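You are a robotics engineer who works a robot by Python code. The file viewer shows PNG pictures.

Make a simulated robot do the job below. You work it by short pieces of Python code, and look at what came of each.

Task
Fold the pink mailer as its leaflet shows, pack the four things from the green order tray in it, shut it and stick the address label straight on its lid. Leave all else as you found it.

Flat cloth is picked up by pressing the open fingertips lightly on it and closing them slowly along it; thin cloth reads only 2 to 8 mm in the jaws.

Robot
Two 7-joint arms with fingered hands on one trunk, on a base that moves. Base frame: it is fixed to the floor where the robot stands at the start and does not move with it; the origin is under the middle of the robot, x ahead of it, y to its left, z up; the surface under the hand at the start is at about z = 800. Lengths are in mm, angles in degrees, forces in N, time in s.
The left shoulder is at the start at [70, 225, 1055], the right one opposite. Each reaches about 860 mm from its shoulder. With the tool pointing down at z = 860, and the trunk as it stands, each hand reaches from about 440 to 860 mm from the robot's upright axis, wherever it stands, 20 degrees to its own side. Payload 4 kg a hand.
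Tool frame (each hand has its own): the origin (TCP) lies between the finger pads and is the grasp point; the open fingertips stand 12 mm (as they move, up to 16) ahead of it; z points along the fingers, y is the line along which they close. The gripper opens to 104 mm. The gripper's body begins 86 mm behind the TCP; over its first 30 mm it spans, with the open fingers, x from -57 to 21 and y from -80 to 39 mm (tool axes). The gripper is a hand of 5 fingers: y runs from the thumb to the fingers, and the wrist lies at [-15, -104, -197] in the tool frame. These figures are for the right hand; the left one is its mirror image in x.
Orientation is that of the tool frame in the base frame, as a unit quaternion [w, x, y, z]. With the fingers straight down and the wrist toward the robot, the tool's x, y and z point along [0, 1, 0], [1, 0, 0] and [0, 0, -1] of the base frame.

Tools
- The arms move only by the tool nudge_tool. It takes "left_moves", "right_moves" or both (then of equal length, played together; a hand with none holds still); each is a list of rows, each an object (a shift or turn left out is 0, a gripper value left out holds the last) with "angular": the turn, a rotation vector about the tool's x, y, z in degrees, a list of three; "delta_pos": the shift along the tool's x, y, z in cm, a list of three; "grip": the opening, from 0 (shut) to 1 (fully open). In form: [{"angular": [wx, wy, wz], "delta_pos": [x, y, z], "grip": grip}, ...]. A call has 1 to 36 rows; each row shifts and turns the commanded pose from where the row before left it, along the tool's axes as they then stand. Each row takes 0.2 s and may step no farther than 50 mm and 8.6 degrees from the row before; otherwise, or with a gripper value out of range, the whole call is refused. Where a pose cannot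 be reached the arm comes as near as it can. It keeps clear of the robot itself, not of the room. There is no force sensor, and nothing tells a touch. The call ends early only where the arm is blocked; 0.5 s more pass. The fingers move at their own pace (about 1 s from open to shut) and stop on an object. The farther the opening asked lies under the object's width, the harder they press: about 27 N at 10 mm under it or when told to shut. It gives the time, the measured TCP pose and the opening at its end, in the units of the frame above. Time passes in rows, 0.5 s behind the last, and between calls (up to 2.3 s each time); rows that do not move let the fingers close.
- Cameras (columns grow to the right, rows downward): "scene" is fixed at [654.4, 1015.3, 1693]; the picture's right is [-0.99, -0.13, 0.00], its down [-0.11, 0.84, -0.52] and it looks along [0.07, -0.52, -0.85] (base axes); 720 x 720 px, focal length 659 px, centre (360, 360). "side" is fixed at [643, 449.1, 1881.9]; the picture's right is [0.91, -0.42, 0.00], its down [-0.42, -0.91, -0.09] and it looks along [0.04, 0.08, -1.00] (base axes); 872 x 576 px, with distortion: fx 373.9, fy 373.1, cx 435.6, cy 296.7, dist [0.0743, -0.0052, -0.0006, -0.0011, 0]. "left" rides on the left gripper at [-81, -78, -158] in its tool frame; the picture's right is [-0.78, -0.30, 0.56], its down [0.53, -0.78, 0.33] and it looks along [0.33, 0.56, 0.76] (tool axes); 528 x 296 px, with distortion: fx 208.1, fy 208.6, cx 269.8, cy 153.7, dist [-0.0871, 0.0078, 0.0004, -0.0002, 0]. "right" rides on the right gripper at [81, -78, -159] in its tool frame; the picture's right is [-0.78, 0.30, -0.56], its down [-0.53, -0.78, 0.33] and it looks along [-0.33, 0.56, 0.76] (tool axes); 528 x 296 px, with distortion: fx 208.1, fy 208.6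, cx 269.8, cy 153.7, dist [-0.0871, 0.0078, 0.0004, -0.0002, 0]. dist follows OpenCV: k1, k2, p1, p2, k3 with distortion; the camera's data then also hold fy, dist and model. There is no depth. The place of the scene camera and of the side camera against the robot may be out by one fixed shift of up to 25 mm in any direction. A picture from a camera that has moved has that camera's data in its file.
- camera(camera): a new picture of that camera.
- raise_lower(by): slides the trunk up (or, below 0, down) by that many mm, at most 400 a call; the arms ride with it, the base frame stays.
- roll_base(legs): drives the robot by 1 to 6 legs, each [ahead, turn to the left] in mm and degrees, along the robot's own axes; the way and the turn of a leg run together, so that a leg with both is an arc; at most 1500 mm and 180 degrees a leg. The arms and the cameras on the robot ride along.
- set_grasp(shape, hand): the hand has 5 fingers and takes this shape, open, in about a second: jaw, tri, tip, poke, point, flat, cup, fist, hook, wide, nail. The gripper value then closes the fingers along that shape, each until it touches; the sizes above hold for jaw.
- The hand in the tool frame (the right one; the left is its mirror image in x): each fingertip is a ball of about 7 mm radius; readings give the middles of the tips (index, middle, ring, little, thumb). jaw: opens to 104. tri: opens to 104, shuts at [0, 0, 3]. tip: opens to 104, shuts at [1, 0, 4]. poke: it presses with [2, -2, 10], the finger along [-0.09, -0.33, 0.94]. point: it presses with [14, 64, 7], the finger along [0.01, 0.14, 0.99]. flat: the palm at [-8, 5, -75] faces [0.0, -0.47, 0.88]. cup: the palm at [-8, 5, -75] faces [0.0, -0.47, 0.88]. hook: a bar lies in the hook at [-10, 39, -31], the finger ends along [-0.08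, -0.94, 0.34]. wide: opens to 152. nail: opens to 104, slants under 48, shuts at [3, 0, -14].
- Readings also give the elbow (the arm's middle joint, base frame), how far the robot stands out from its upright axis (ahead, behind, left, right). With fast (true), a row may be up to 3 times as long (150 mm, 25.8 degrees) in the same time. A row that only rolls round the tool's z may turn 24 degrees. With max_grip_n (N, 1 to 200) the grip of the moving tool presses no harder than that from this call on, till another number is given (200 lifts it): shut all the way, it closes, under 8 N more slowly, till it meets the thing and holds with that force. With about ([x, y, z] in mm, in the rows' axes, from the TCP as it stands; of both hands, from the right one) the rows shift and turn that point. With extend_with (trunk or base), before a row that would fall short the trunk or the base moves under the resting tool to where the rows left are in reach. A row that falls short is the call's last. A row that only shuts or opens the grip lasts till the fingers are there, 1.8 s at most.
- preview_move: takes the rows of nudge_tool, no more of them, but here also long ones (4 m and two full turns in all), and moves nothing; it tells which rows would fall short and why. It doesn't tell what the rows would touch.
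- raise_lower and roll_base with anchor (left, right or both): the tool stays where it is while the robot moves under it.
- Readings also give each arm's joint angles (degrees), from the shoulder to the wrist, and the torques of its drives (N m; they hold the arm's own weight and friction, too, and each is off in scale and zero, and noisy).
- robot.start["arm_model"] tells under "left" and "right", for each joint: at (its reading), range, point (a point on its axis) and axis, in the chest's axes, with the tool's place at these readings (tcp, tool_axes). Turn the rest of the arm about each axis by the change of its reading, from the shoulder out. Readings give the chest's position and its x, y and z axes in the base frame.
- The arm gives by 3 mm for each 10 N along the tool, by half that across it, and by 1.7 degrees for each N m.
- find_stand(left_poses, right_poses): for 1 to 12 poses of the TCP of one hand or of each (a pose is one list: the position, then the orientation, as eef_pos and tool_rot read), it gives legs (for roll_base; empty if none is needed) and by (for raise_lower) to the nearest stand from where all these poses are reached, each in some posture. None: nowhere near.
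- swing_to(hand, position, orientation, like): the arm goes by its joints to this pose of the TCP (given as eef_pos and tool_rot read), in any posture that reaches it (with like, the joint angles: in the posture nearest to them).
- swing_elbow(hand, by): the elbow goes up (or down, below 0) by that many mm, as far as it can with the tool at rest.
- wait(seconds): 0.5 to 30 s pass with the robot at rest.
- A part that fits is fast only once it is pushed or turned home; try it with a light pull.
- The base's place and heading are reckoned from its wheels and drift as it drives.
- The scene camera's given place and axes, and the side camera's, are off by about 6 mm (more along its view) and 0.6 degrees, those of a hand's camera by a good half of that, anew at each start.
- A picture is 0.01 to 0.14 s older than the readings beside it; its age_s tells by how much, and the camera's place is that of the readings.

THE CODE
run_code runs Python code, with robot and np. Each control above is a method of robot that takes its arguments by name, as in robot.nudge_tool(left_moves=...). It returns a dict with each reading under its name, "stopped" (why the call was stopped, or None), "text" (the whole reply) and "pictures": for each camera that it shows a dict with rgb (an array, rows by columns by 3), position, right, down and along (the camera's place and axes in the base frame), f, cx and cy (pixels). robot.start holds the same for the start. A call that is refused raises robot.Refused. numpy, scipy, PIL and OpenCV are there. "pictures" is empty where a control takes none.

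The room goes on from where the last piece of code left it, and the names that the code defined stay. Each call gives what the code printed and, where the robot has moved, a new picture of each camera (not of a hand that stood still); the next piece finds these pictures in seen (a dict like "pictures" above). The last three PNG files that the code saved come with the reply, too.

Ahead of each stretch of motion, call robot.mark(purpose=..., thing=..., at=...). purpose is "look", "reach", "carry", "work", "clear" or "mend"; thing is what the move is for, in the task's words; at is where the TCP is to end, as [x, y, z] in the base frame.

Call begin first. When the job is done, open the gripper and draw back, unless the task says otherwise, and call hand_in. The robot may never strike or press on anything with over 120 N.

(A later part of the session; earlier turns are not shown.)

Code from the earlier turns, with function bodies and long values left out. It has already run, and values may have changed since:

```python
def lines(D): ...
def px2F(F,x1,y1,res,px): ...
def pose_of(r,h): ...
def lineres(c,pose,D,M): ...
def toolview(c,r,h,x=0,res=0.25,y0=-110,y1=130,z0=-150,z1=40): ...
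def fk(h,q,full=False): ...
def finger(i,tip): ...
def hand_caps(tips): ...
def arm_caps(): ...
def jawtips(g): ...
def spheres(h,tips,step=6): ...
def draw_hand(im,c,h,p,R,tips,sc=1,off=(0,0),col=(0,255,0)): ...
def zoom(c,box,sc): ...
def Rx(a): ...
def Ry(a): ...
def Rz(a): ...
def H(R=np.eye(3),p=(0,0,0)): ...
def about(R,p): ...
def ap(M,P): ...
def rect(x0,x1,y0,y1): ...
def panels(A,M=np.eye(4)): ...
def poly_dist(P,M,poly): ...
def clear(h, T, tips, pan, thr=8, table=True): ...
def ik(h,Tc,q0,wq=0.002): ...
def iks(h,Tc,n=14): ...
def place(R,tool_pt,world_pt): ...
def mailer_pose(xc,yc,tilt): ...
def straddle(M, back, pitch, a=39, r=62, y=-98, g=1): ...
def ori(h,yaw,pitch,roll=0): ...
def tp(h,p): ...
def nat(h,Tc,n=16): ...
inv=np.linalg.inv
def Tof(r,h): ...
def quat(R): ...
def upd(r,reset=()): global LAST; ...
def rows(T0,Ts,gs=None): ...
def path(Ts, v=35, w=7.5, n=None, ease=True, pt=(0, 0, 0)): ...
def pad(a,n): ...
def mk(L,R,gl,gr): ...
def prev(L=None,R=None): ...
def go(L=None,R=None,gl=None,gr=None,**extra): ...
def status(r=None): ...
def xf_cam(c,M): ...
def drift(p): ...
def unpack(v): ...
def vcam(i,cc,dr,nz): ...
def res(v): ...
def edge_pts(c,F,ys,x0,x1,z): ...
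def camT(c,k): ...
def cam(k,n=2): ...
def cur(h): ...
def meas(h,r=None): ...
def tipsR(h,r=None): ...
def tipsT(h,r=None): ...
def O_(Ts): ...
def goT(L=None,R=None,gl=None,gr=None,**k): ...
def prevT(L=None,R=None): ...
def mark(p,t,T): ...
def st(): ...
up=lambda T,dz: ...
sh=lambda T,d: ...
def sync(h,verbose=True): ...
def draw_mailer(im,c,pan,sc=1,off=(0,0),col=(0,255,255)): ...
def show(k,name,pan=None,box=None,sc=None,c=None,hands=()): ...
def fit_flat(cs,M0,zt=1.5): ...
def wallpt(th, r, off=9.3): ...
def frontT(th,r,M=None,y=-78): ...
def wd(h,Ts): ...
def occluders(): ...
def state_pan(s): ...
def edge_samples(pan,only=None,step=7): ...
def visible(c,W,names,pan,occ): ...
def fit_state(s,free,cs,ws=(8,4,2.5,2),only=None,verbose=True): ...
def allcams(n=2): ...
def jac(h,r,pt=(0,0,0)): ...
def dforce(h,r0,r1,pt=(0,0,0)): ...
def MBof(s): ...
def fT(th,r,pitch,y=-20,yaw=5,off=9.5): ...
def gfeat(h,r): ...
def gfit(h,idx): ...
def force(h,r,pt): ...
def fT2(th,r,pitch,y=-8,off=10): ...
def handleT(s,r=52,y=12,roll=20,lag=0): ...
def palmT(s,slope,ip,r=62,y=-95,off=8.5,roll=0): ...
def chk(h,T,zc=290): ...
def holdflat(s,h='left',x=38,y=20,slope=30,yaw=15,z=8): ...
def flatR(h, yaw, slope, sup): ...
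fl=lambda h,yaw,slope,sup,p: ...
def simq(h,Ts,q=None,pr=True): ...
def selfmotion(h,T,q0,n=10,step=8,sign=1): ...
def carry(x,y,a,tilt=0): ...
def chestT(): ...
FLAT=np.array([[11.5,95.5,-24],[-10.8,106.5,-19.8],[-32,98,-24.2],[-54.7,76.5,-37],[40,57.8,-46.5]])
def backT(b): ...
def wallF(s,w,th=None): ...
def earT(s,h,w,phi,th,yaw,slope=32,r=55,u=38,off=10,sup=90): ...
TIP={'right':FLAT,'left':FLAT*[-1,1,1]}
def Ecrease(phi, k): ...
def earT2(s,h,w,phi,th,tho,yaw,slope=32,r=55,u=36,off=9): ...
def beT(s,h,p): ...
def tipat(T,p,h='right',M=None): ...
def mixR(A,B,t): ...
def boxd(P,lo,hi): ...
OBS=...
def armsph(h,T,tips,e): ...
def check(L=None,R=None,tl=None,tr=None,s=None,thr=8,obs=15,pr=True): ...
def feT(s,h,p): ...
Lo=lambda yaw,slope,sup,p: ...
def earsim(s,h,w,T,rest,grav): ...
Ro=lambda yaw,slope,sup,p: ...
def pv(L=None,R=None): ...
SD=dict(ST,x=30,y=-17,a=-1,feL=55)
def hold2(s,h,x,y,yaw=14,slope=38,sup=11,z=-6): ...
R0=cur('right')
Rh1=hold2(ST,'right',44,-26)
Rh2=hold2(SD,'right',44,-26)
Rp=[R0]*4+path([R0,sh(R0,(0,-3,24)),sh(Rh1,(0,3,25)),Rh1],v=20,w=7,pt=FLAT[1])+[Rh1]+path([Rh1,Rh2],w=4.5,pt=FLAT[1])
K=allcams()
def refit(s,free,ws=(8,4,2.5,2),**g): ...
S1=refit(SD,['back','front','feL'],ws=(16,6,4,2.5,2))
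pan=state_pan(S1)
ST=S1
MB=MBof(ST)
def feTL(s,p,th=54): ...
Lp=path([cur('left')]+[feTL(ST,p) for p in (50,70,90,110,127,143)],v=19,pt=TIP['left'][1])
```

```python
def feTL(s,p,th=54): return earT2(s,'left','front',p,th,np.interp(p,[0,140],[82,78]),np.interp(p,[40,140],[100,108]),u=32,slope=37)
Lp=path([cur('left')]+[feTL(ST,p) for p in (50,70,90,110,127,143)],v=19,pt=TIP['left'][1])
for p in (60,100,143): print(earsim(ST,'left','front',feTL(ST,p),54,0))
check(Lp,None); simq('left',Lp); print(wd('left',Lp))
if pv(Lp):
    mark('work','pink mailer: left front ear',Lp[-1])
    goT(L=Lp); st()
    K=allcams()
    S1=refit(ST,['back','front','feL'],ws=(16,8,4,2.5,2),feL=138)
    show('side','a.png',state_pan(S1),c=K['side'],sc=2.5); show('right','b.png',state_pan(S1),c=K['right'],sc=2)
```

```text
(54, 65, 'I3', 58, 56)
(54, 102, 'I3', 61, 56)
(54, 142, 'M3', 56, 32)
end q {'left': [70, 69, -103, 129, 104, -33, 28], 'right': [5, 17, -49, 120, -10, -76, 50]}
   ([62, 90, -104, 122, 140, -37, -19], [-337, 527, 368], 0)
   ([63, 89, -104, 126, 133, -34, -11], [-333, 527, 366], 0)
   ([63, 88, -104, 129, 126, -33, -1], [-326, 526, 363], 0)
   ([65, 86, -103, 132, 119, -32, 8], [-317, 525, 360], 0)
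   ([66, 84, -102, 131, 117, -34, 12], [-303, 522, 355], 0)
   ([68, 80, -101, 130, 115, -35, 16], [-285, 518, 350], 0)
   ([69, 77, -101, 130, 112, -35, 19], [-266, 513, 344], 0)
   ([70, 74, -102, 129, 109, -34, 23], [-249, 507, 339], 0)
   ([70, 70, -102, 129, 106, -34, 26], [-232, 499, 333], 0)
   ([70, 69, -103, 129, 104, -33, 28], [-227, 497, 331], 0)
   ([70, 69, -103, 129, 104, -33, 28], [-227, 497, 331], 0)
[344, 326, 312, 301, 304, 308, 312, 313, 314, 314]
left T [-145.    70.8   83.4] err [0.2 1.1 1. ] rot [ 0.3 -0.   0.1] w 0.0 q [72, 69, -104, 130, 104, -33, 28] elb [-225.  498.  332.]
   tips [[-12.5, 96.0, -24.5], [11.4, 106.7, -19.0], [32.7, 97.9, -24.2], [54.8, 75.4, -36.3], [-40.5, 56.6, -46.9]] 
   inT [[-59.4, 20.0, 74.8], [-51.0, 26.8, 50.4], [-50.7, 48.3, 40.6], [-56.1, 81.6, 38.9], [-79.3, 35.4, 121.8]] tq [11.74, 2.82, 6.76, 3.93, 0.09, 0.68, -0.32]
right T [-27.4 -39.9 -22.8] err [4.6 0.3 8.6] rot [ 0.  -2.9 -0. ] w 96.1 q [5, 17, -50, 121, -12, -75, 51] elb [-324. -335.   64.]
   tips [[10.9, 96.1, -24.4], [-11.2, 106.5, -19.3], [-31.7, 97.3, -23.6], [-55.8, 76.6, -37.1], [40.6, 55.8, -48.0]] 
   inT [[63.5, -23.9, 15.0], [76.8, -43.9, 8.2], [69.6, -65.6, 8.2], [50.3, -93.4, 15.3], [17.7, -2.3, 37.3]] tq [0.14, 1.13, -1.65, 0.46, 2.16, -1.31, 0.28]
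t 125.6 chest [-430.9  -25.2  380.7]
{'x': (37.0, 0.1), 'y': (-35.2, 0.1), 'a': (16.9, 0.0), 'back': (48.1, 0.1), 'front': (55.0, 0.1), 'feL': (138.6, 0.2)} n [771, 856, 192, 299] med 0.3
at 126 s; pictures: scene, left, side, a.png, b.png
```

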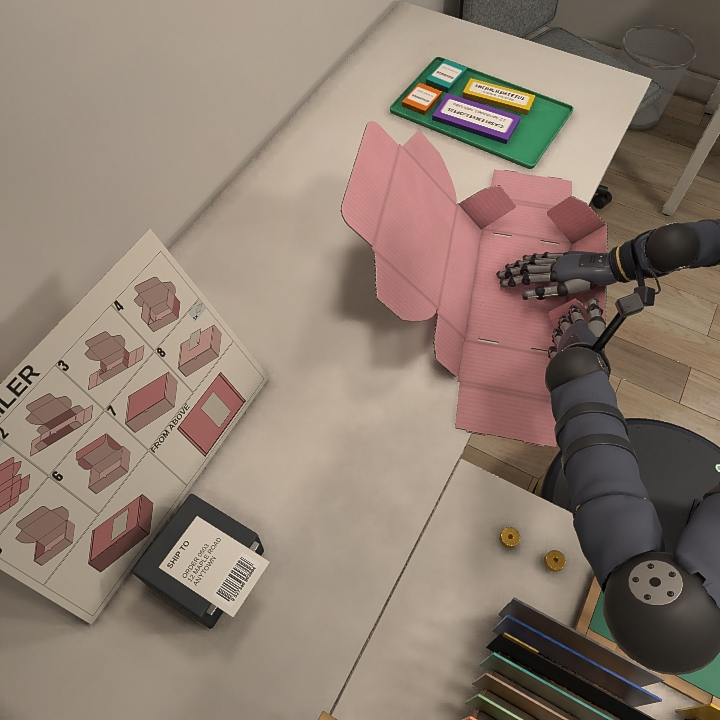

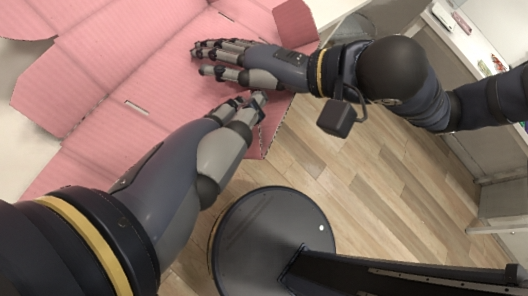

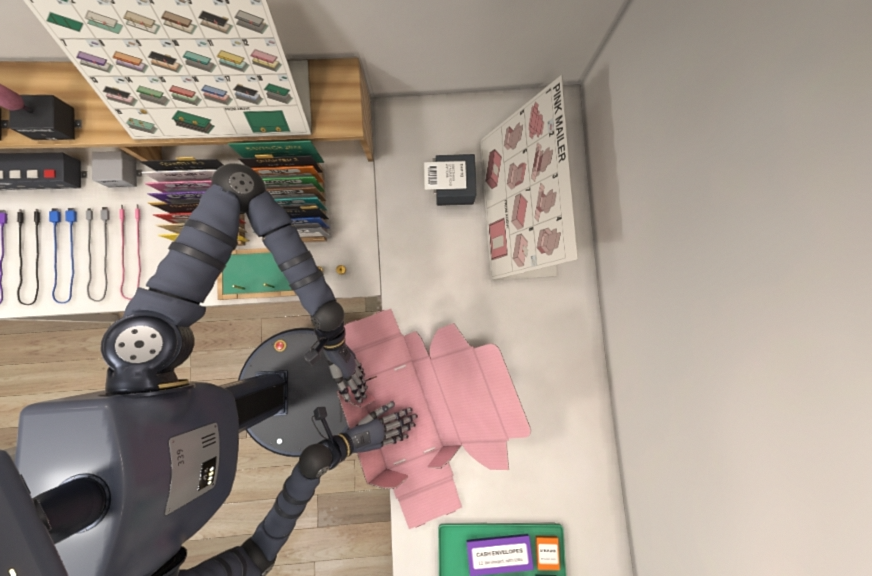

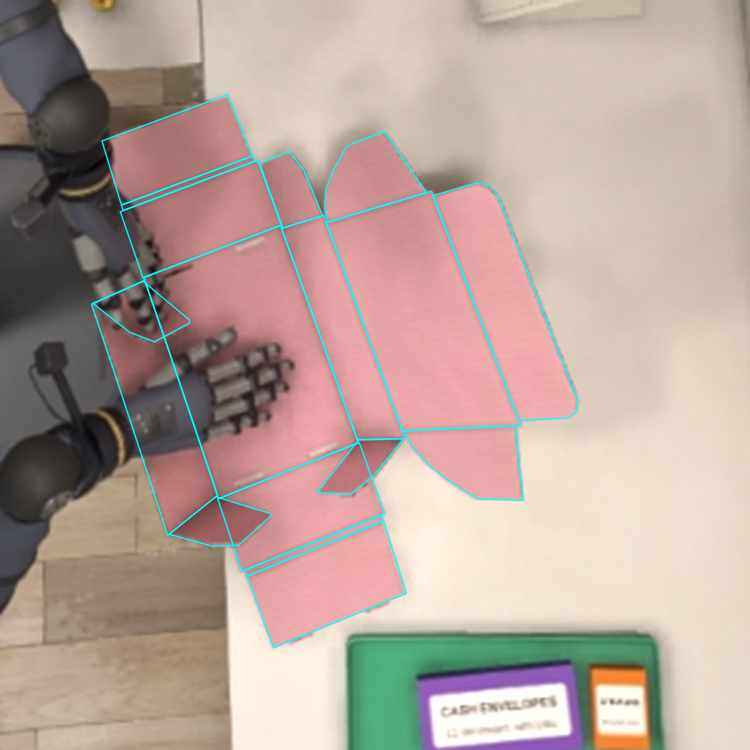

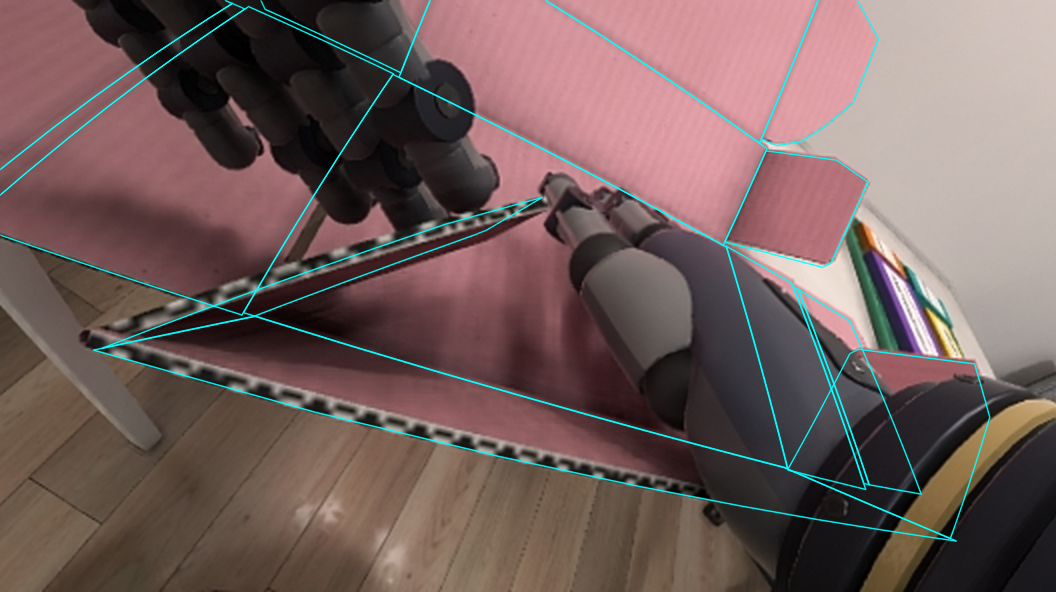

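```python
ST=dict(S1,feL=71); MB=MBof(ST)
def beTL(s,p): return earT2(s,'left','back',p,np.interp(p,[0,60,100,145],[48,50,48,46]),np.interp(p,[0,60,145],[58,62,58]),np.interp(p,[0,60,145],[90,84,80]),u=np.interp(p,[-15,0,60,145],[52,48,35,32]),r=np.interp(p,[0,40],[52,55]),slope=np.interp(p,[0,60],[28,32]))
for p in (-14,0,20,40,60,80,100,120,142):
    T=beTL(ST,p); o=earsim(ST,'left','back',T,48,0)
    print(p,o,wd('left',[T]),clear('left',T,FLAT,state_pan(dict(ST,beL=max(o[1],0))),thr=7))
A=feTL(ST,80); B0=beTL(ST,-14)
Lp1=[feTL(ST,149)]+path([feTL(ST,149),feTL(ST,115),A,tipat(mixR(A,B0,0.2),(-25,182,52),'left'),tipat(mixR(A,B0,0.55),(60,230,42),'left'),tipat(mixR(A,B0,0.88),(128,226,30),'left'),B0],v=32,w=8,pt=TIP['left'][1])
Lp2=path([B0]+[beTL(ST,p) for p in (0,20,40,60,80,100,120,142)],v=18,pt=TIP['left'][1])
check(Lp1,None,s=ST); check(Lp1+Lp2,None,obs=30); simq('left',Lp1+Lp2); print(len(Lp1),len(Lp2))
print(clear('right',meas('right'),FLAT,state_pan(dict(ST,beL=144)),thr=25,table=False))
```

```text
-14 (48, -5, 'I3', 49, 75) [559] beL/I3:4.9 table/L3:2.8
0 (48, 9, 'I3', 51, 72) [547] beL/I2:4.9 beL/I3:0.7
20 (48, 29, 'I3', 55, 67) [516] beL/I2:6.2 beL/I3:0.4
40 (48, 48, 'I3', 60, 62) [485] beL/I3:0.1
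60 (48, 67, 'I3', 63, 56) [456] beL/I3:0.8
80 (48, 84, 'I3', 65, 56) [445] beL/I3:0.9 beL/M3:5.0
100 (48, 101, 'I3', 65, 57) [440] beL/I3:0.8 beL/M3:2.2
120 (48, 119, 'M3', 55, 34) [442] beL/I3:1.4 beL/M3:0.0
142 (48, 142, 'M3', 55, 33) [453] beL/I3:4.8 beL/M3:0.4
0  l:feL/R1:-9 LR T3/cam:28
1  l:feL/R1:-10
2  l:feL/M2:-9
3  l:feL/I3:-5
12  l:table/L3:4 l:beL/I3:6
end q {'left': [64, 56, -93, 66, 163, -77, 12], 'right': [5, 17, -49, 121, -10, -76, 50]}
0  LR T3/cam:28
12  l:table/L3:4
end q {'left': [71, 60, -97, 98, 152, -46, 36], 'right': [5, 17, -49, 121, -10, -76, 50]}
   ([71, 68, -105, 130, 102, -31, 30], [-222, 496, 330], 0)
   ([68, 82, -102, 129, 120, -36, 11], [-296, 522, 354], 0)
   ([68, 81, -99, 106, 146, -57, -2], [-288, 520, 351], 0)
   ([68, 66, -99, 74, 160, -76, 2], [-211, 488, 319], 0)
   ([64, 56, -93, 66, 163, -77, 12], [-174, 458, 290], 0)
   ([66, 66, -94, 85, 159, -66, 17], [-213, 489, 317], 0)
   ([70, 69, -96, 100, 153, -53, 28], [-223, 496, 331], 0)
   ([71, 61, -97, 99, 152, -47, 35], [-188, 476, 323], 0)
   ([71, 60, -97, 98, 152, -46, 36], [-182, 472, 321], 0)
13 10
base/I2:13.5 base/I3:6.0 base/L1:20.3 base/L2:12.4 base/L3:6.7 base/M1:23.8 base/M2:9.4 base/M3:0.1 base/R1:23.4 base/R2:9.9 base/R3:0.2 front/T1:1.5 front/palm:-0.5 front/wrist:15.3
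at 126 s; pictures: none, as the robot has not moved
```

```python
def beTL(s,p): return earT2(s,'left','back',p,np.interp(p,[0,60,100,145],[48,50,48,46]),np.interp(p,[0,60,145],[58,62,58]),np.interp(p,[0,60,145],[86,82,80]),u=np.interp(p,[-15,0,50,145],[50,44,34,32]),r=np.interp(p,[0,40],[52,55]),slope=34)
B0=beTL(ST,-14)
for p in (-14,0,20,40):
    T=beTL(ST,p); o=earsim(ST,'left','back',T,48,0); print(p,o,clear('left',T,FLAT,state_pan(dict(ST,beL=max(o[1],0))),thr=7))
Lp1=[feTL(ST,149)]+path([feTL(ST,149),feTL(ST,115),A,tipat(mixR(A,B0,0.2),(-25,182,52),'left'),tipat(mixR(A,B0,0.55),(60,230,42),'left'),tipat(mixR(A,B0,0.88),(128,226,30),'left'),B0],v=32,w=8,pt=TIP['left'][1])
Lp2=path([B0]+[beTL(ST,p) for p in (0,20,40,60,80,100,120,142)],v=18,pt=TIP['left'][1])
if pv(Lp1+Lp2):
    mark('work','pink mailer: left back ear',Lp2[-1])
    goT(L=Lp1+Lp2); st()
    K=allcams()
    S1=refit(ST,['back','front','feL','beL'],ws=(16,8,4,2.5,2),beL=141)
    show('side','a.png',state_pan(S1),c=K['side'],sc=2.5); show('left','b.png',state_pan(S1),c=K['left'],sc=2)
```

```text
-14 (48, -5, 'M2', 72, 64) beL/I2:5.0 beL/I3:3.8 beL/M2:6.5
0 (48, 10, 'I3', 55, 72) beL/I2:1.5 beL/I3:0.2 beL/M2:6.8
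20 (48, 30, 'I3', 53, 63) beL/I2:3.7 beL/I3:0.5
40 (48, 49, 'I3', 59, 58) beL/I2:6.5 beL/I3:0.2
left T [ 19.2  82.  140.5] err [-1.5  0.5  0.3] rot [-0.  -0.4  0.1] w 0.0 q [62, 60, -83, 97, 141, -51, 44] elb [-191.  470.  297.]
   tips [[-12.1, 96.6, -24.5], [10.0, 105.9, -18.8], [32.7, 97.9, -24.2], [54.8, 75.4, -36.3], [-40.5, 56.6, -46.9]] 
   inT [[94.3, 67.1, 75.7], [82.4, 67.3, 54.1], [65.7, 83.2, 45.2], [44.4, 109.3, 47.6], [101.3, 88.9, 124.5]] tq [16.89, 5.32, 8.88, 2.79, 0.51, 0.32, -0.24]
right T [-27.5 -40.2 -23.5] err [4.5 0.  7.9] rot [ 0.  -2.9 -0. ] w 96.1 q [5, 17, -50, 121, -12, -75, 51] elb [-328. -335.   65.]
   tips [[10.9, 96.1, -24.4], [-9.9, 105.4, -19.8], [-33.3, 98.2, -24.8], [-55.8, 76.6, -37.1], [40.6, 55.8, -48.0]] 
   inT [[63.4, -24.2, 14.3], [75.4, -43.0, 8.0], [70.4, -67.5, 8.6], [50.2, -93.6, 14.6], [17.6, -2.6, 36.6]] tq [0.51, 1.27, -1.06, 0.59, 1.7, -1.14, 0.3]
t 130.8 chest [-432.2  -26.7  381.6]
{'x': (36.4, 0.1), 'y': (-35.0, 0.1), 'a': (16.8, 0.0), 'back': (48.7, 0.1), 'front': (55.7, 0.1), 'feL': (72.3, 0.2), 'beL': (143.9, 0.7)} n [666, 848, 441, 379] med 0.31
at 131 s; pictures: scene, left, side, a.png, b.png
```

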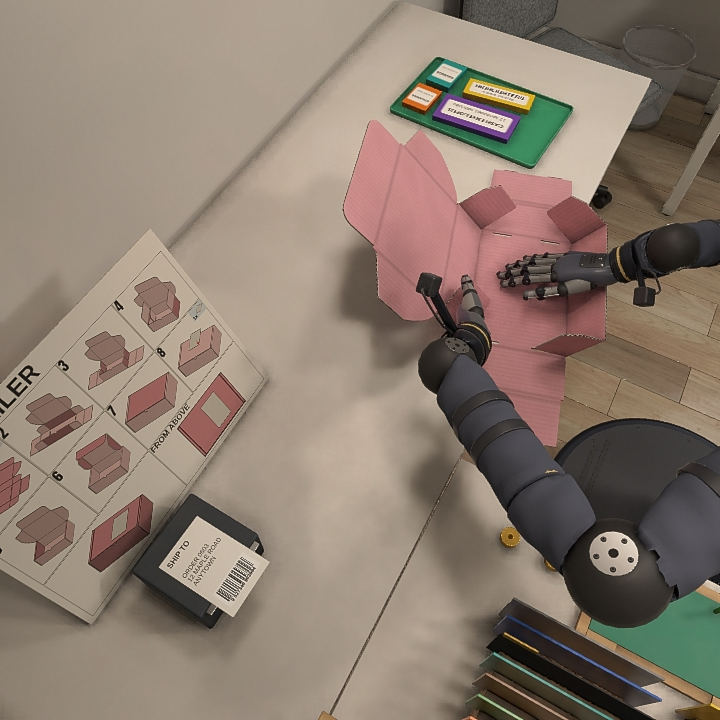

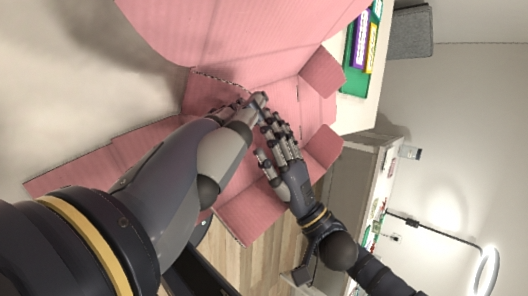

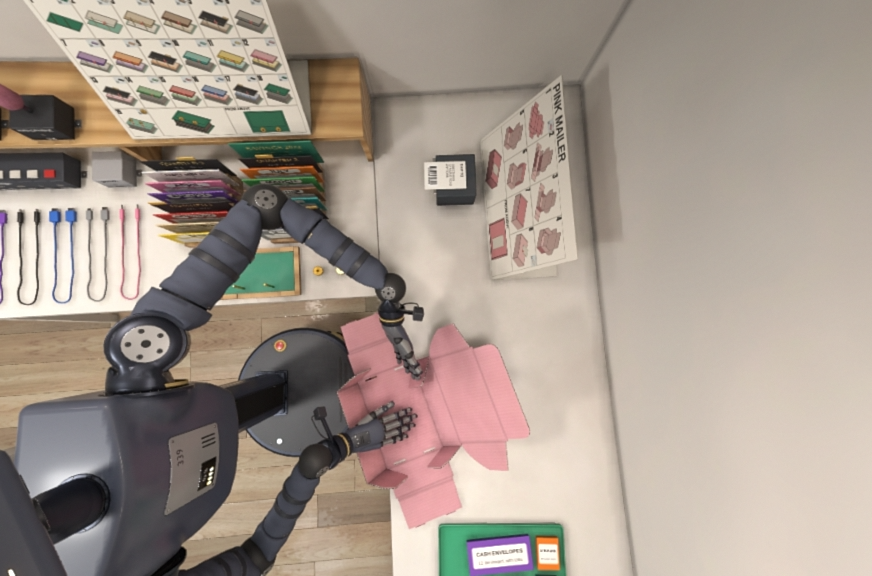

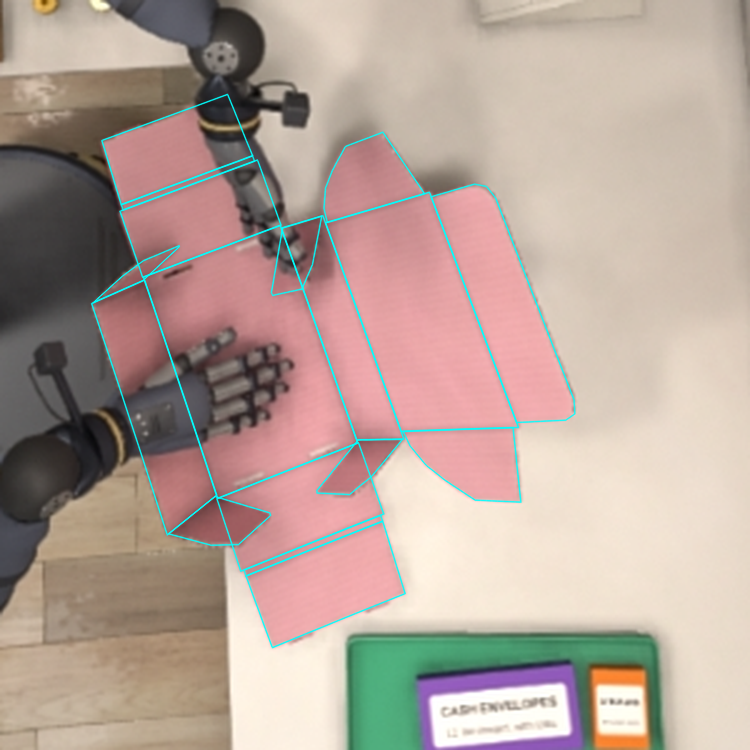

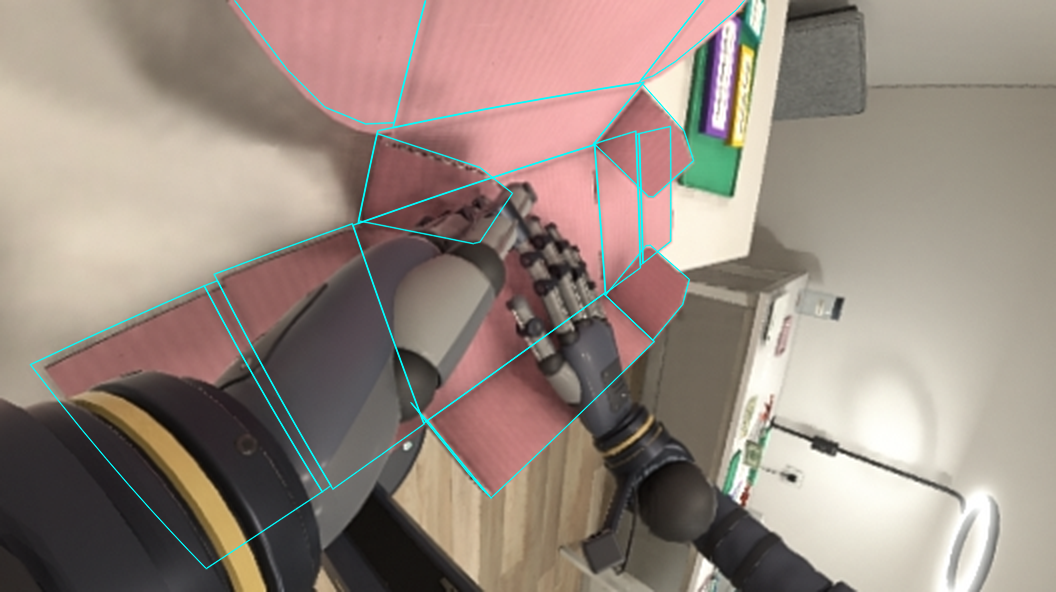

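```python
ST=dict(S1,beL=76); MB=MBof(ST)
def flapT(s,h,th,rho,off,x,slope,yaw=90,sup=0):
    sy=1 if h=='left' else -1; t=np.radians(th)
    return MBof(s)@fl(h,yaw,slope,sup,(x,sy*(126.3+rho*np.cos(t)+off*np.sin(t)),rho*np.sin(t)-off*np.cos(t)))
def scoop(s,h,th,ins,x,slope,gap=11,yaw=90,sup=0,edge=163):
    sy=1 if h=='left' else -1; t=np.radians(th); g=np.radians(slope); E=np.array([126.3+edge*np.cos(t),edge*np.sin(t)])
    p=E-ins*np.array([np.cos(g),np.sin(g)])+gap*np.array([np.sin(g),-np.cos(g)])
    return MBof(s)@fl(h,yaw,slope,sup,(x,sy*p[0],p[1]))
def flapsim(s,h,T):
    sp,tag=spheres(h,FLAT); Q=ap(inv(MBof(s))@T,sp[:,:3]); sy=1 if h=='left' else -1; a=sy*Q[:,1]-126.3; rr=np.hypot(a,Q[:,2]); rad=sp[:,3]+1.5
    ang=np.degrees(np.arctan2(Q[:,2],a)); ex=np.maximum(rr-163,0); ok=(abs(Q[:,0])<80)&(ex<rad)
    if not ok.any(): return None
    ph=(ang+np.degrees(np.sqrt(np.maximum(rad**2-ex**2,0))/np.minimum(rr,163)))[ok]; i=ph.argmax(); return round(ph[i]),str(tag[ok][i]),round(rr[ok][i])
h='left'; A=beTL(ST,78); P0=scoop(ST,h,0,-22,-12,42,gap=17); P1=scoop(ST,h,0,28,-12,42,gap=16)
Lp1=path([cur(h),beTL(ST,110),A,tipat(mixR(A,P0,0.25),(48,200,66),h),tipat(mixR(A,P0,0.6),(15,280,62),h),tipat(mixR(A,P0,0.92),(-10,322,28),h),P0,P1],v=34,w=8.2,pt=TIP[h][1])
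W=[P1,scoop(ST,h,14,32,-12,40),scoop(ST,h,30,38,-10,37),flapT(ST,h,48,112,11,-4,33),flapT(ST,h,68,82,11,6,30),flapT(ST,h,90,68,11,16,28),flapT(ST,h,108,66,11,20,28)]
Lp2=path(W,v=22,pt=TIP[h][1])
print(len(Lp1),len(Lp2),wd(h,Lp1+Lp2)); check(Lp1,None,s=ST,obs=25); check(Lp1+Lp2,None,obs=25); simq(h,Lp1+Lp2)
print([flapsim(ST,h,T) for T in Lp1[-3:]+Lp2])
```

```text
19 12 [446, 442, 441, 437, 432, 427, 423, 419, 416, 413, 410, 407, 406, 406, 407, 410, 416, 418, 417, 412, 402, 393, 385, 378, 373, 373, 376, 381, 388, 392, 393]
0  l:beL/M1:-9
1  l:beL/I2:-6
2  l:beL/I3:5
15  l:sidetable/R3:22 l:racks/wrist:17
16  l:sidetable/L3:8 l:knobs/T1:16 l:racks/wrist:-4
17  l:sidetable/L2:-1 l:knobs/T1:3 l:racks/wrist:-5
18  l:sidetable/L1:-2 l:knobs/T1:-1 l:racks/wrist:0
end q {'left': [47, 86, -91, 106, 127, -32, -90], 'right': [5, 17, -49, 120, -10, -76, 50]}
15  l:sidetable/R3:22 l:racks/wrist:17
16  l:sidetable/L3:8 l:knobs/T1:16 l:racks/wrist:-4
17  l:sidetable/L2:-1 l:knobs/T1:3 l:racks/wrist:-5
18  l:sidetable/L1:-2 l:knobs/T1:-1 l:racks/wrist:0
19  l:sidetable/L1:7 l:knobs/T1:8 l:racks/wrist:7
20  l:racks/wrist:20
end q {'left': [55, 73, -87, 112, 122, -28, -69], 'right': [5, 17, -49, 120, -10, -76, 50]}
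   ([61, 63, -83, 100, 141, -52, 43], [-204, 478, 303], 0)
   ([57, 77, -79, 104, 137, -61, 9], [-276, 514, 335], 0)
   ([52, 90, -80, 108, 131, -59, -36], [-338, 527, 374], 0)
   ([49, 95, -87, 108, 131, -44, -85], [-361, 527, 390], 0)
   ([49, 89, -90, 110, 127, -34, -87], [-334, 526, 365], 0)
   ([53, 88, -85, 116, 128, -35, -79], [-327, 526, 364], 0)
   ([55, 73, -87, 112, 122, -28, -69], [-259, 505, 316], 0)
   ([55, 73, -87, 112, 122, -28, -69], [-259, 505, 316], 0)
[None, (-5, 'M3', 168), (-3, 'M2', 169), (1, 'M2', 171), (9, 'M2', 166), (17, 'M2', 168), (24, 'M2', 164), (31, 'M2', 166), (40, 'M3', 120), (48, 'M3', 110), (57, 'M3', 95), (68, 'M3', 81), (82, 'M3', 71), (99, 'M3', 67), (106, 'M3', 67)]
at 131 s; pictures: none, as the robot has not moved
```

```python
def obsmin(h,T,q,tips=FLAT):
    C=chestT(); q,e,pts=ik(h,inv(C)@T,q); S,tag=armsph(h,T,tips,ap(C,pts[3])); o={}
    for k,(lo,hi) in OBS.items(): o[k]=round(float((boxd(S[:,:3],lo,hi)-S[:,3]).min()))
    return {k:v for k,v in o.items() if v<40},q.round().astype(int).tolist(),round(e)
def scoop(s,h,th,ins,x,slope,gap=11,yaw=90,sup=0,edge=163):
    sy=1 if h=='left' else -1; t=np.radians(th); E=np.array([x,sy*(126.3+edge*np.cos(t)),edge*np.sin(t)])
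    R=flatR(h,yaw,slope,sup); f=R@np.array([0,0.73,0.683]); n=flatR(h,yaw,slope,0)@np.array([0,-0.683,0.73])
    return MBof(s)@place(R,TIP[h][1],E+ins*f+gap*n)
q0=np.array([49,89,-90,110,127,-34,-87.])
for x in (-15,-40):
  for yaw in (90,75):
    for sl in (50,58):
        T=scoop(ST,h,0,24,x,sl,gap=15,yaw=yaw); T0=scoop(ST,h,0,-15,x,sl,gap=17,yaw=yaw)
        print(x,yaw,sl,wd(h,[T0,T]),obsmin(h,T,q0),obsmin(h,T0,q0)[0],clear(h,T,FLAT,state_pan(ST),thr=4,table=False))
```

```text
-15 90 50 [387, 391] ({'sidetable': 6, 'knobs': 20, 'racks': 30, 'table': 19}, [50, 88, -90, 112, 106, -36, -68], 0) {'sidetable': 13, 'knobs': 34, 'racks': 29, 'table': 34} 
-15 90 58 [363, 371] ({'sidetable': 10, 'knobs': 37, 'table': 19}, [52, 88, -88, 117, 91, -43, -51], 0) {'sidetable': 21, 'table': 37} 
-15 75 50 [343, 353] ({'sidetable': 2, 'knobs': 27, 'table': 30}, [46, 92, -92, 120, 89, -24, -40], 0) {'sidetable': 13, 'knobs': 33} 
-15 75 58 [323, 337] ({'sidetable': 6, 'table': 30}, [49, 92, -89, 124, 76, -36, -25], 0) {'sidetable': 20} 
-40 90 50 [368, 372] ({'sidetable': 10, 'knobs': 23, 'racks': 35}, [48, 91, -91, 116, 104, -33, -66], 0) {'sidetable': 16, 'knobs': 37, 'racks': 33} 
-40 90 58 [343, 350] ({'sidetable': 16}, [50, 91, -89, 121, 87, -41, -48], 0) {'sidetable': 23} 
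-40 75 50 [325, 336] ({'sidetable': 7, 'knobs': 31}, [43, 95, -93, 124, 83, -21, -36], 0) {'sidetable': 14, 'knobs': 36} 
-40 75 58 [304, 317] ({'sidetable': 12}, [47, 94, -90, 128, 71, -34, -21], 0) {'sidetable': 21}
at 131 s; pictures: none, as the robot has not moved
```

```python
P0=scoop(ST,h,0,-15,-38,56,gap=18,sup=-8); P1=scoop(ST,h,0,26,-38,55,gap=14,sup=-8)
Lp1=path([cur(h),beTL(ST,110),A,tipat(mixR(A,P0,0.25),(42,200,68),h),tipat(mixR(A,P0,0.6),(-5,272,66),h),tipat(mixR(A,P0,0.92),(-35,312,32),h),P0,P1],v=34,w=8.3,pt=TIP[h][1])
W=[P1,scoop(ST,h,0,28,-38,54,gap=8,sup=-8),scoop(ST,h,14,32,-36,49,gap=9,sup=-5),scoop(ST,h,30,38,-30,42,gap=9),flapT(ST,h,48,112,11,-18,36),flapT(ST,h,68,82,11,-2,33),flapT(ST,h,90,68,11,14,32),flapT(ST,h,110,66,11,20,32)]
Lp2=path(W,v=22,pt=TIP[h][1])
print(len(Lp1),len(Lp2),wd(h,Lp1+Lp2)); check(Lp1,None,s=ST,obs=0); check(Lp1+Lp2,None,obs=25); simq(h,Lp1+Lp2)
print([flapsim(ST,h,T) for T in Lp1[-3:]+Lp2])
print(clear('right',meas('right'),FLAT,state_pan(dict(ST,outL=110,feL=125,beL=125,inL=15)),thr=20,table=False))
```

```text
20 13 [446, 442, 443, 441, 437, 433, 427, 420, 412, 403, 394, 385, 376, 369, 362, 355, 350, 351, 359, 361, 361, 357, 353, 351, 350, 349, 351, 356, 362, 369, 378, 383, 384]
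0  l:beL/M1:-9
1  l:beL/I2:-7
2  l:beL/I3:3
19  l:inL/R2:5
end q {'left': [50, 90, -90, 119, 91, -37, -61], 'right': [5, 17, -49, 120, -10, -76, 50]}
18  l:sidetable/L2:19
19  l:sidetable/T2:19
20  l:sidetable/T2:25
end q {'left': [58, 73, -87, 114, 111, -31, -57], 'right': [5, 17, -49, 120, -10, -76, 50]}
   ([61, 62, -83, 100, 141, -52, 43], [-204, 478, 303], 0)
   ([60, 75, -79, 103, 135, -66, 14], [-263, 509, 333], 0)
   ([58, 87, -79, 112, 121, -67, -20], [-320, 525, 366], 0)
   ([55, 97, -83, 120, 107, -54, -54], [-370, 527, 396], 0)
   ([50, 90, -90, 119, 93, -36, -61], [-337, 527, 368], 0)
   ([54, 93, -87, 121, 117, -37, -70], [-350, 527, 381], 0)
   ([56, 77, -86, 115, 116, -32, -63], [-278, 514, 332], 0)
   ([58, 73, -87, 114, 111, -31, -57], [-255, 505, 320], 0)
[None, None, (-3, 'R3', 170), (3, 'R2', 171), (10, 'R2', 169), (16, 'R2', 169), (23, 'M2', 166), (30, 'M2', 168), (37, 'M2', 163), (45, 'M3', 116), (52, 'M3', 103), (61, 'M3', 89), (72, 'M3', 78), (85, 'M3', 70), (101, 'M3', 67), (108, 'M3', 67)]
base/I2:12.8 base/I3:5.3 base/L1:19.6 base/L2:11.7 base/L3:6.0 base/M2:8.7 base/M3:-0.6 base/R2:9.2 base/R3:-0.5 front/T1:0.6 front/palm:-1.8 front/wrist:14.4
at 131 s; pictures: none, as the robot has not moved
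```

```python
if pv(Lp1+Lp2):
    mark('reach','pink mailer: left side wall',Lp1[-1])
    goT(L=Lp1); st()
    K=allcams()
    S1=refit(ST,['back','front','feL','beL','outL'],ws=(6,4,2.5,2))
    show('left','b.png',state_pan(S1),c=K['left'],sc=2)
```

```text
left T [-112.3  333.3  -27.4] err [ 0.2  0.9 -1.2] rot [-0.2 -0.1  0.1] w 0.0 q [47, 91, -87, 119, 92, -37, -61] elb [-339.  528.  369.]
   tips [[-10.6, 93.6, -21.1], [10.9, 106.1, -20.5], [32.7, 97.9, -24.2], [54.8, 75.4, -36.3], [-40.5, 56.6, -46.9]] 
   inT [[-105.6, 237.0, -27.1], [-82.1, 229.0, -28.5], [-62.4, 240.0, -21.4], [-45.6, 262.9, -3.2], [-143.1, 261.6, 3.3]] tq [8.47, 10.03, 6.64, 2.32, 0.17, 0.36, -0.04]
right T [-27.7 -39.9 -23.4] err [4.3 0.2 8. ] rot [ 0.1 -2.9 -0. ] w 96.1 q [5, 17, -50, 122, -12, -75, 50] elb [-325. -337.   60.]
   tips [[10.9, 96.1, -24.4], [-10.8, 106.1, -20.2], [-33.1, 96.6, -23.8], [-55.8, 76.6, -37.1], [40.6, 55.8, -48.0]] 
   inT [[63.1, -24.0, 14.6], [75.9, -43.7, 8.6], [68.7, -67.1, 7.6], [50.0, -93.4, 14.7], [17.3, -2.4, 36.8]] tq [0.84, 1.3, -0.97, 0.49, 1.73, -1.19, 0.29]
t 136.1 chest [-432.4  -27.5  378.9]
{'x': (36.7, 0.1), 'y': (-34.9, 0.1), 'a': (16.8, 0.0), 'back': (48.1, 0.1), 'front': (55.5, 0.1), 'feL': (72.0, 0.2), 'beL': (73.4, 0.3), 'outL': (0.9, 0.2)} n [841, 934, 391, 372] med 0.26
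at 136 s; pictures: scene, left, side, b.png
```

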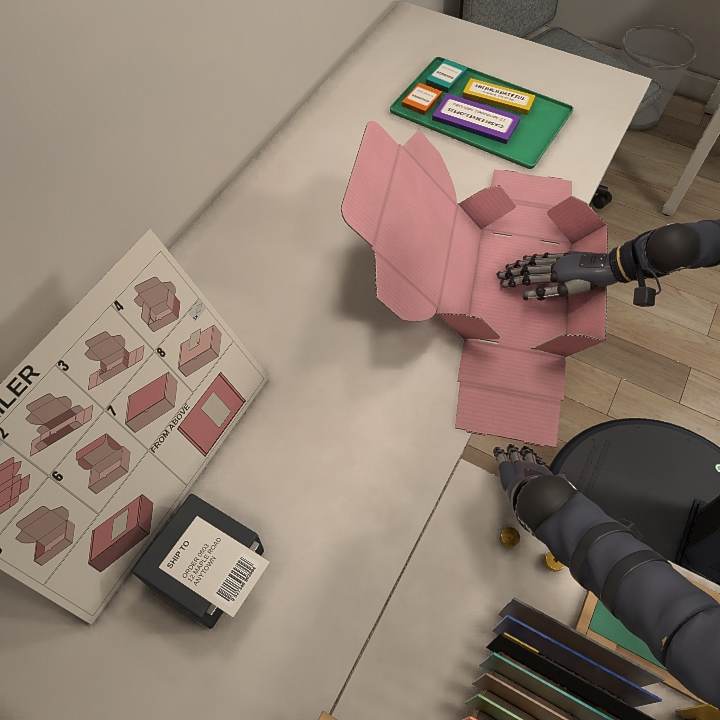

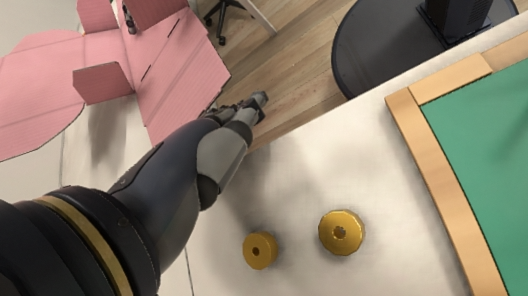

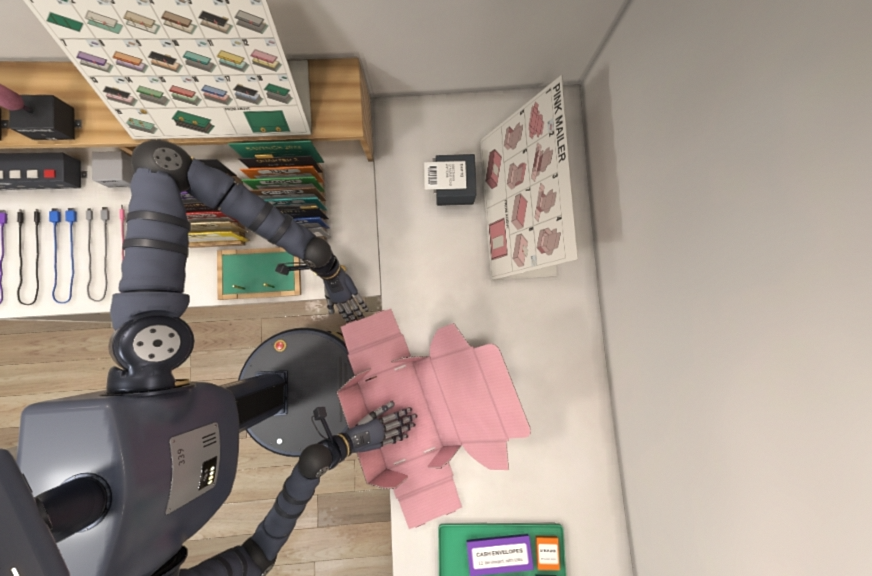

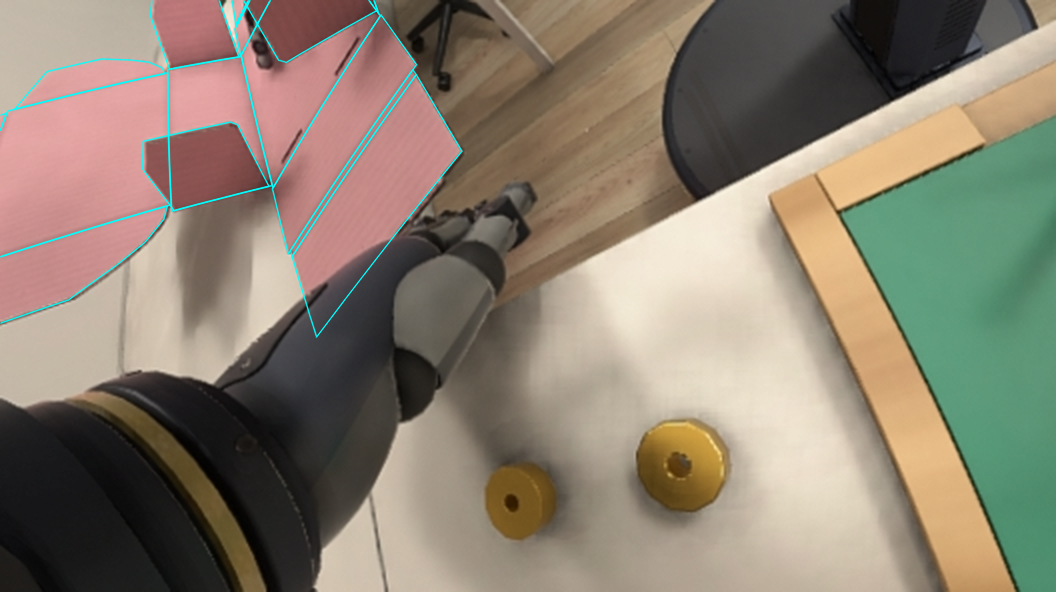

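```python
mark('work','pink mailer: left side wall',Lp2[-1])
goT(L=Lp2); st()
K=allcams()
S1=fit_state(dict(ST,outL=108,feL=115,beL=115),['x','y','a','back','front','feL','beL','outL','inL'],list(K.values()),ws=(10,6,4,2.5,2))
show('side','a.png',state_pan(S1),c=K['side'],sc=2.5); show('right','b.png',state_pan(S1),c=K['right'],sc=2); show('scene','c.png',state_pan(S1),c=K['scene'],sc=2.5)
```

```text
left T [-18.4 171.   29.7] err [-1.6 -2.4  2.9] rot [-0.7 -0.6 -0.9] w 0.0 q [57, 73, -87, 114, 112, -31, -59] elb [-256.  505.  322.]
   tips [[-10.2, 94.4, -22.3], [6.8, 109.3, -23.1], [32.7, 97.9, -24.2], [54.8, 75.4, -36.3], [-40.5, 56.6, -46.9]] 
   inT [[-4.4, 83.7, 71.0], [15.9, 74.5, 75.0], [37.7, 92.6, 73.8], [52.2, 122.2, 81.1], [-45.1, 115.8, 87.1]] tq [13.92, 7.22, 8.11, 1.29, -0.17, 1.23, 0.27]
right T [-27.8 -40.  -23.5] err [4.2 0.2 7.9] rot [ 0.1 -2.9 -0. ] w 96.1 q [5, 17, -50, 121, -12, -75, 51] elb [-325. -337.   62.]
   tips [[10.9, 96.1, -24.4], [-10.8, 106.1, -20.2], [-33.9, 98.1, -23.9], [-55.8, 76.6, -37.1], [40.6, 55.8, -48.0]] 
   inT [[63.0, -24.1, 14.5], [75.8, -43.8, 8.5], [70.1, -67.8, 7.7], [49.9, -93.5, 14.6], [17.2, -2.4, 36.7]] tq [0.37, 1.05, -1.14, 0.76, 1.7, -1.16, 0.29]
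t 139.1 chest [-432.   -25.6  381.2]
{'x': (36.6, 0.1), 'y': (-34.6, 0.1), 'a': (16.8, 0.0), 'back': (46.4, 0.1), 'front': (52.8, 0.1), 'feL': (114.6, 0.3), 'beL': (113.7, 0.4), 'outL': (105.6, 0.1), 'inL': (3.3, 0.5)} n [757, 856, 186, 331] med 0.26
at 141 s; pictures: scene, left, side, a.png, b.png, c.png
```

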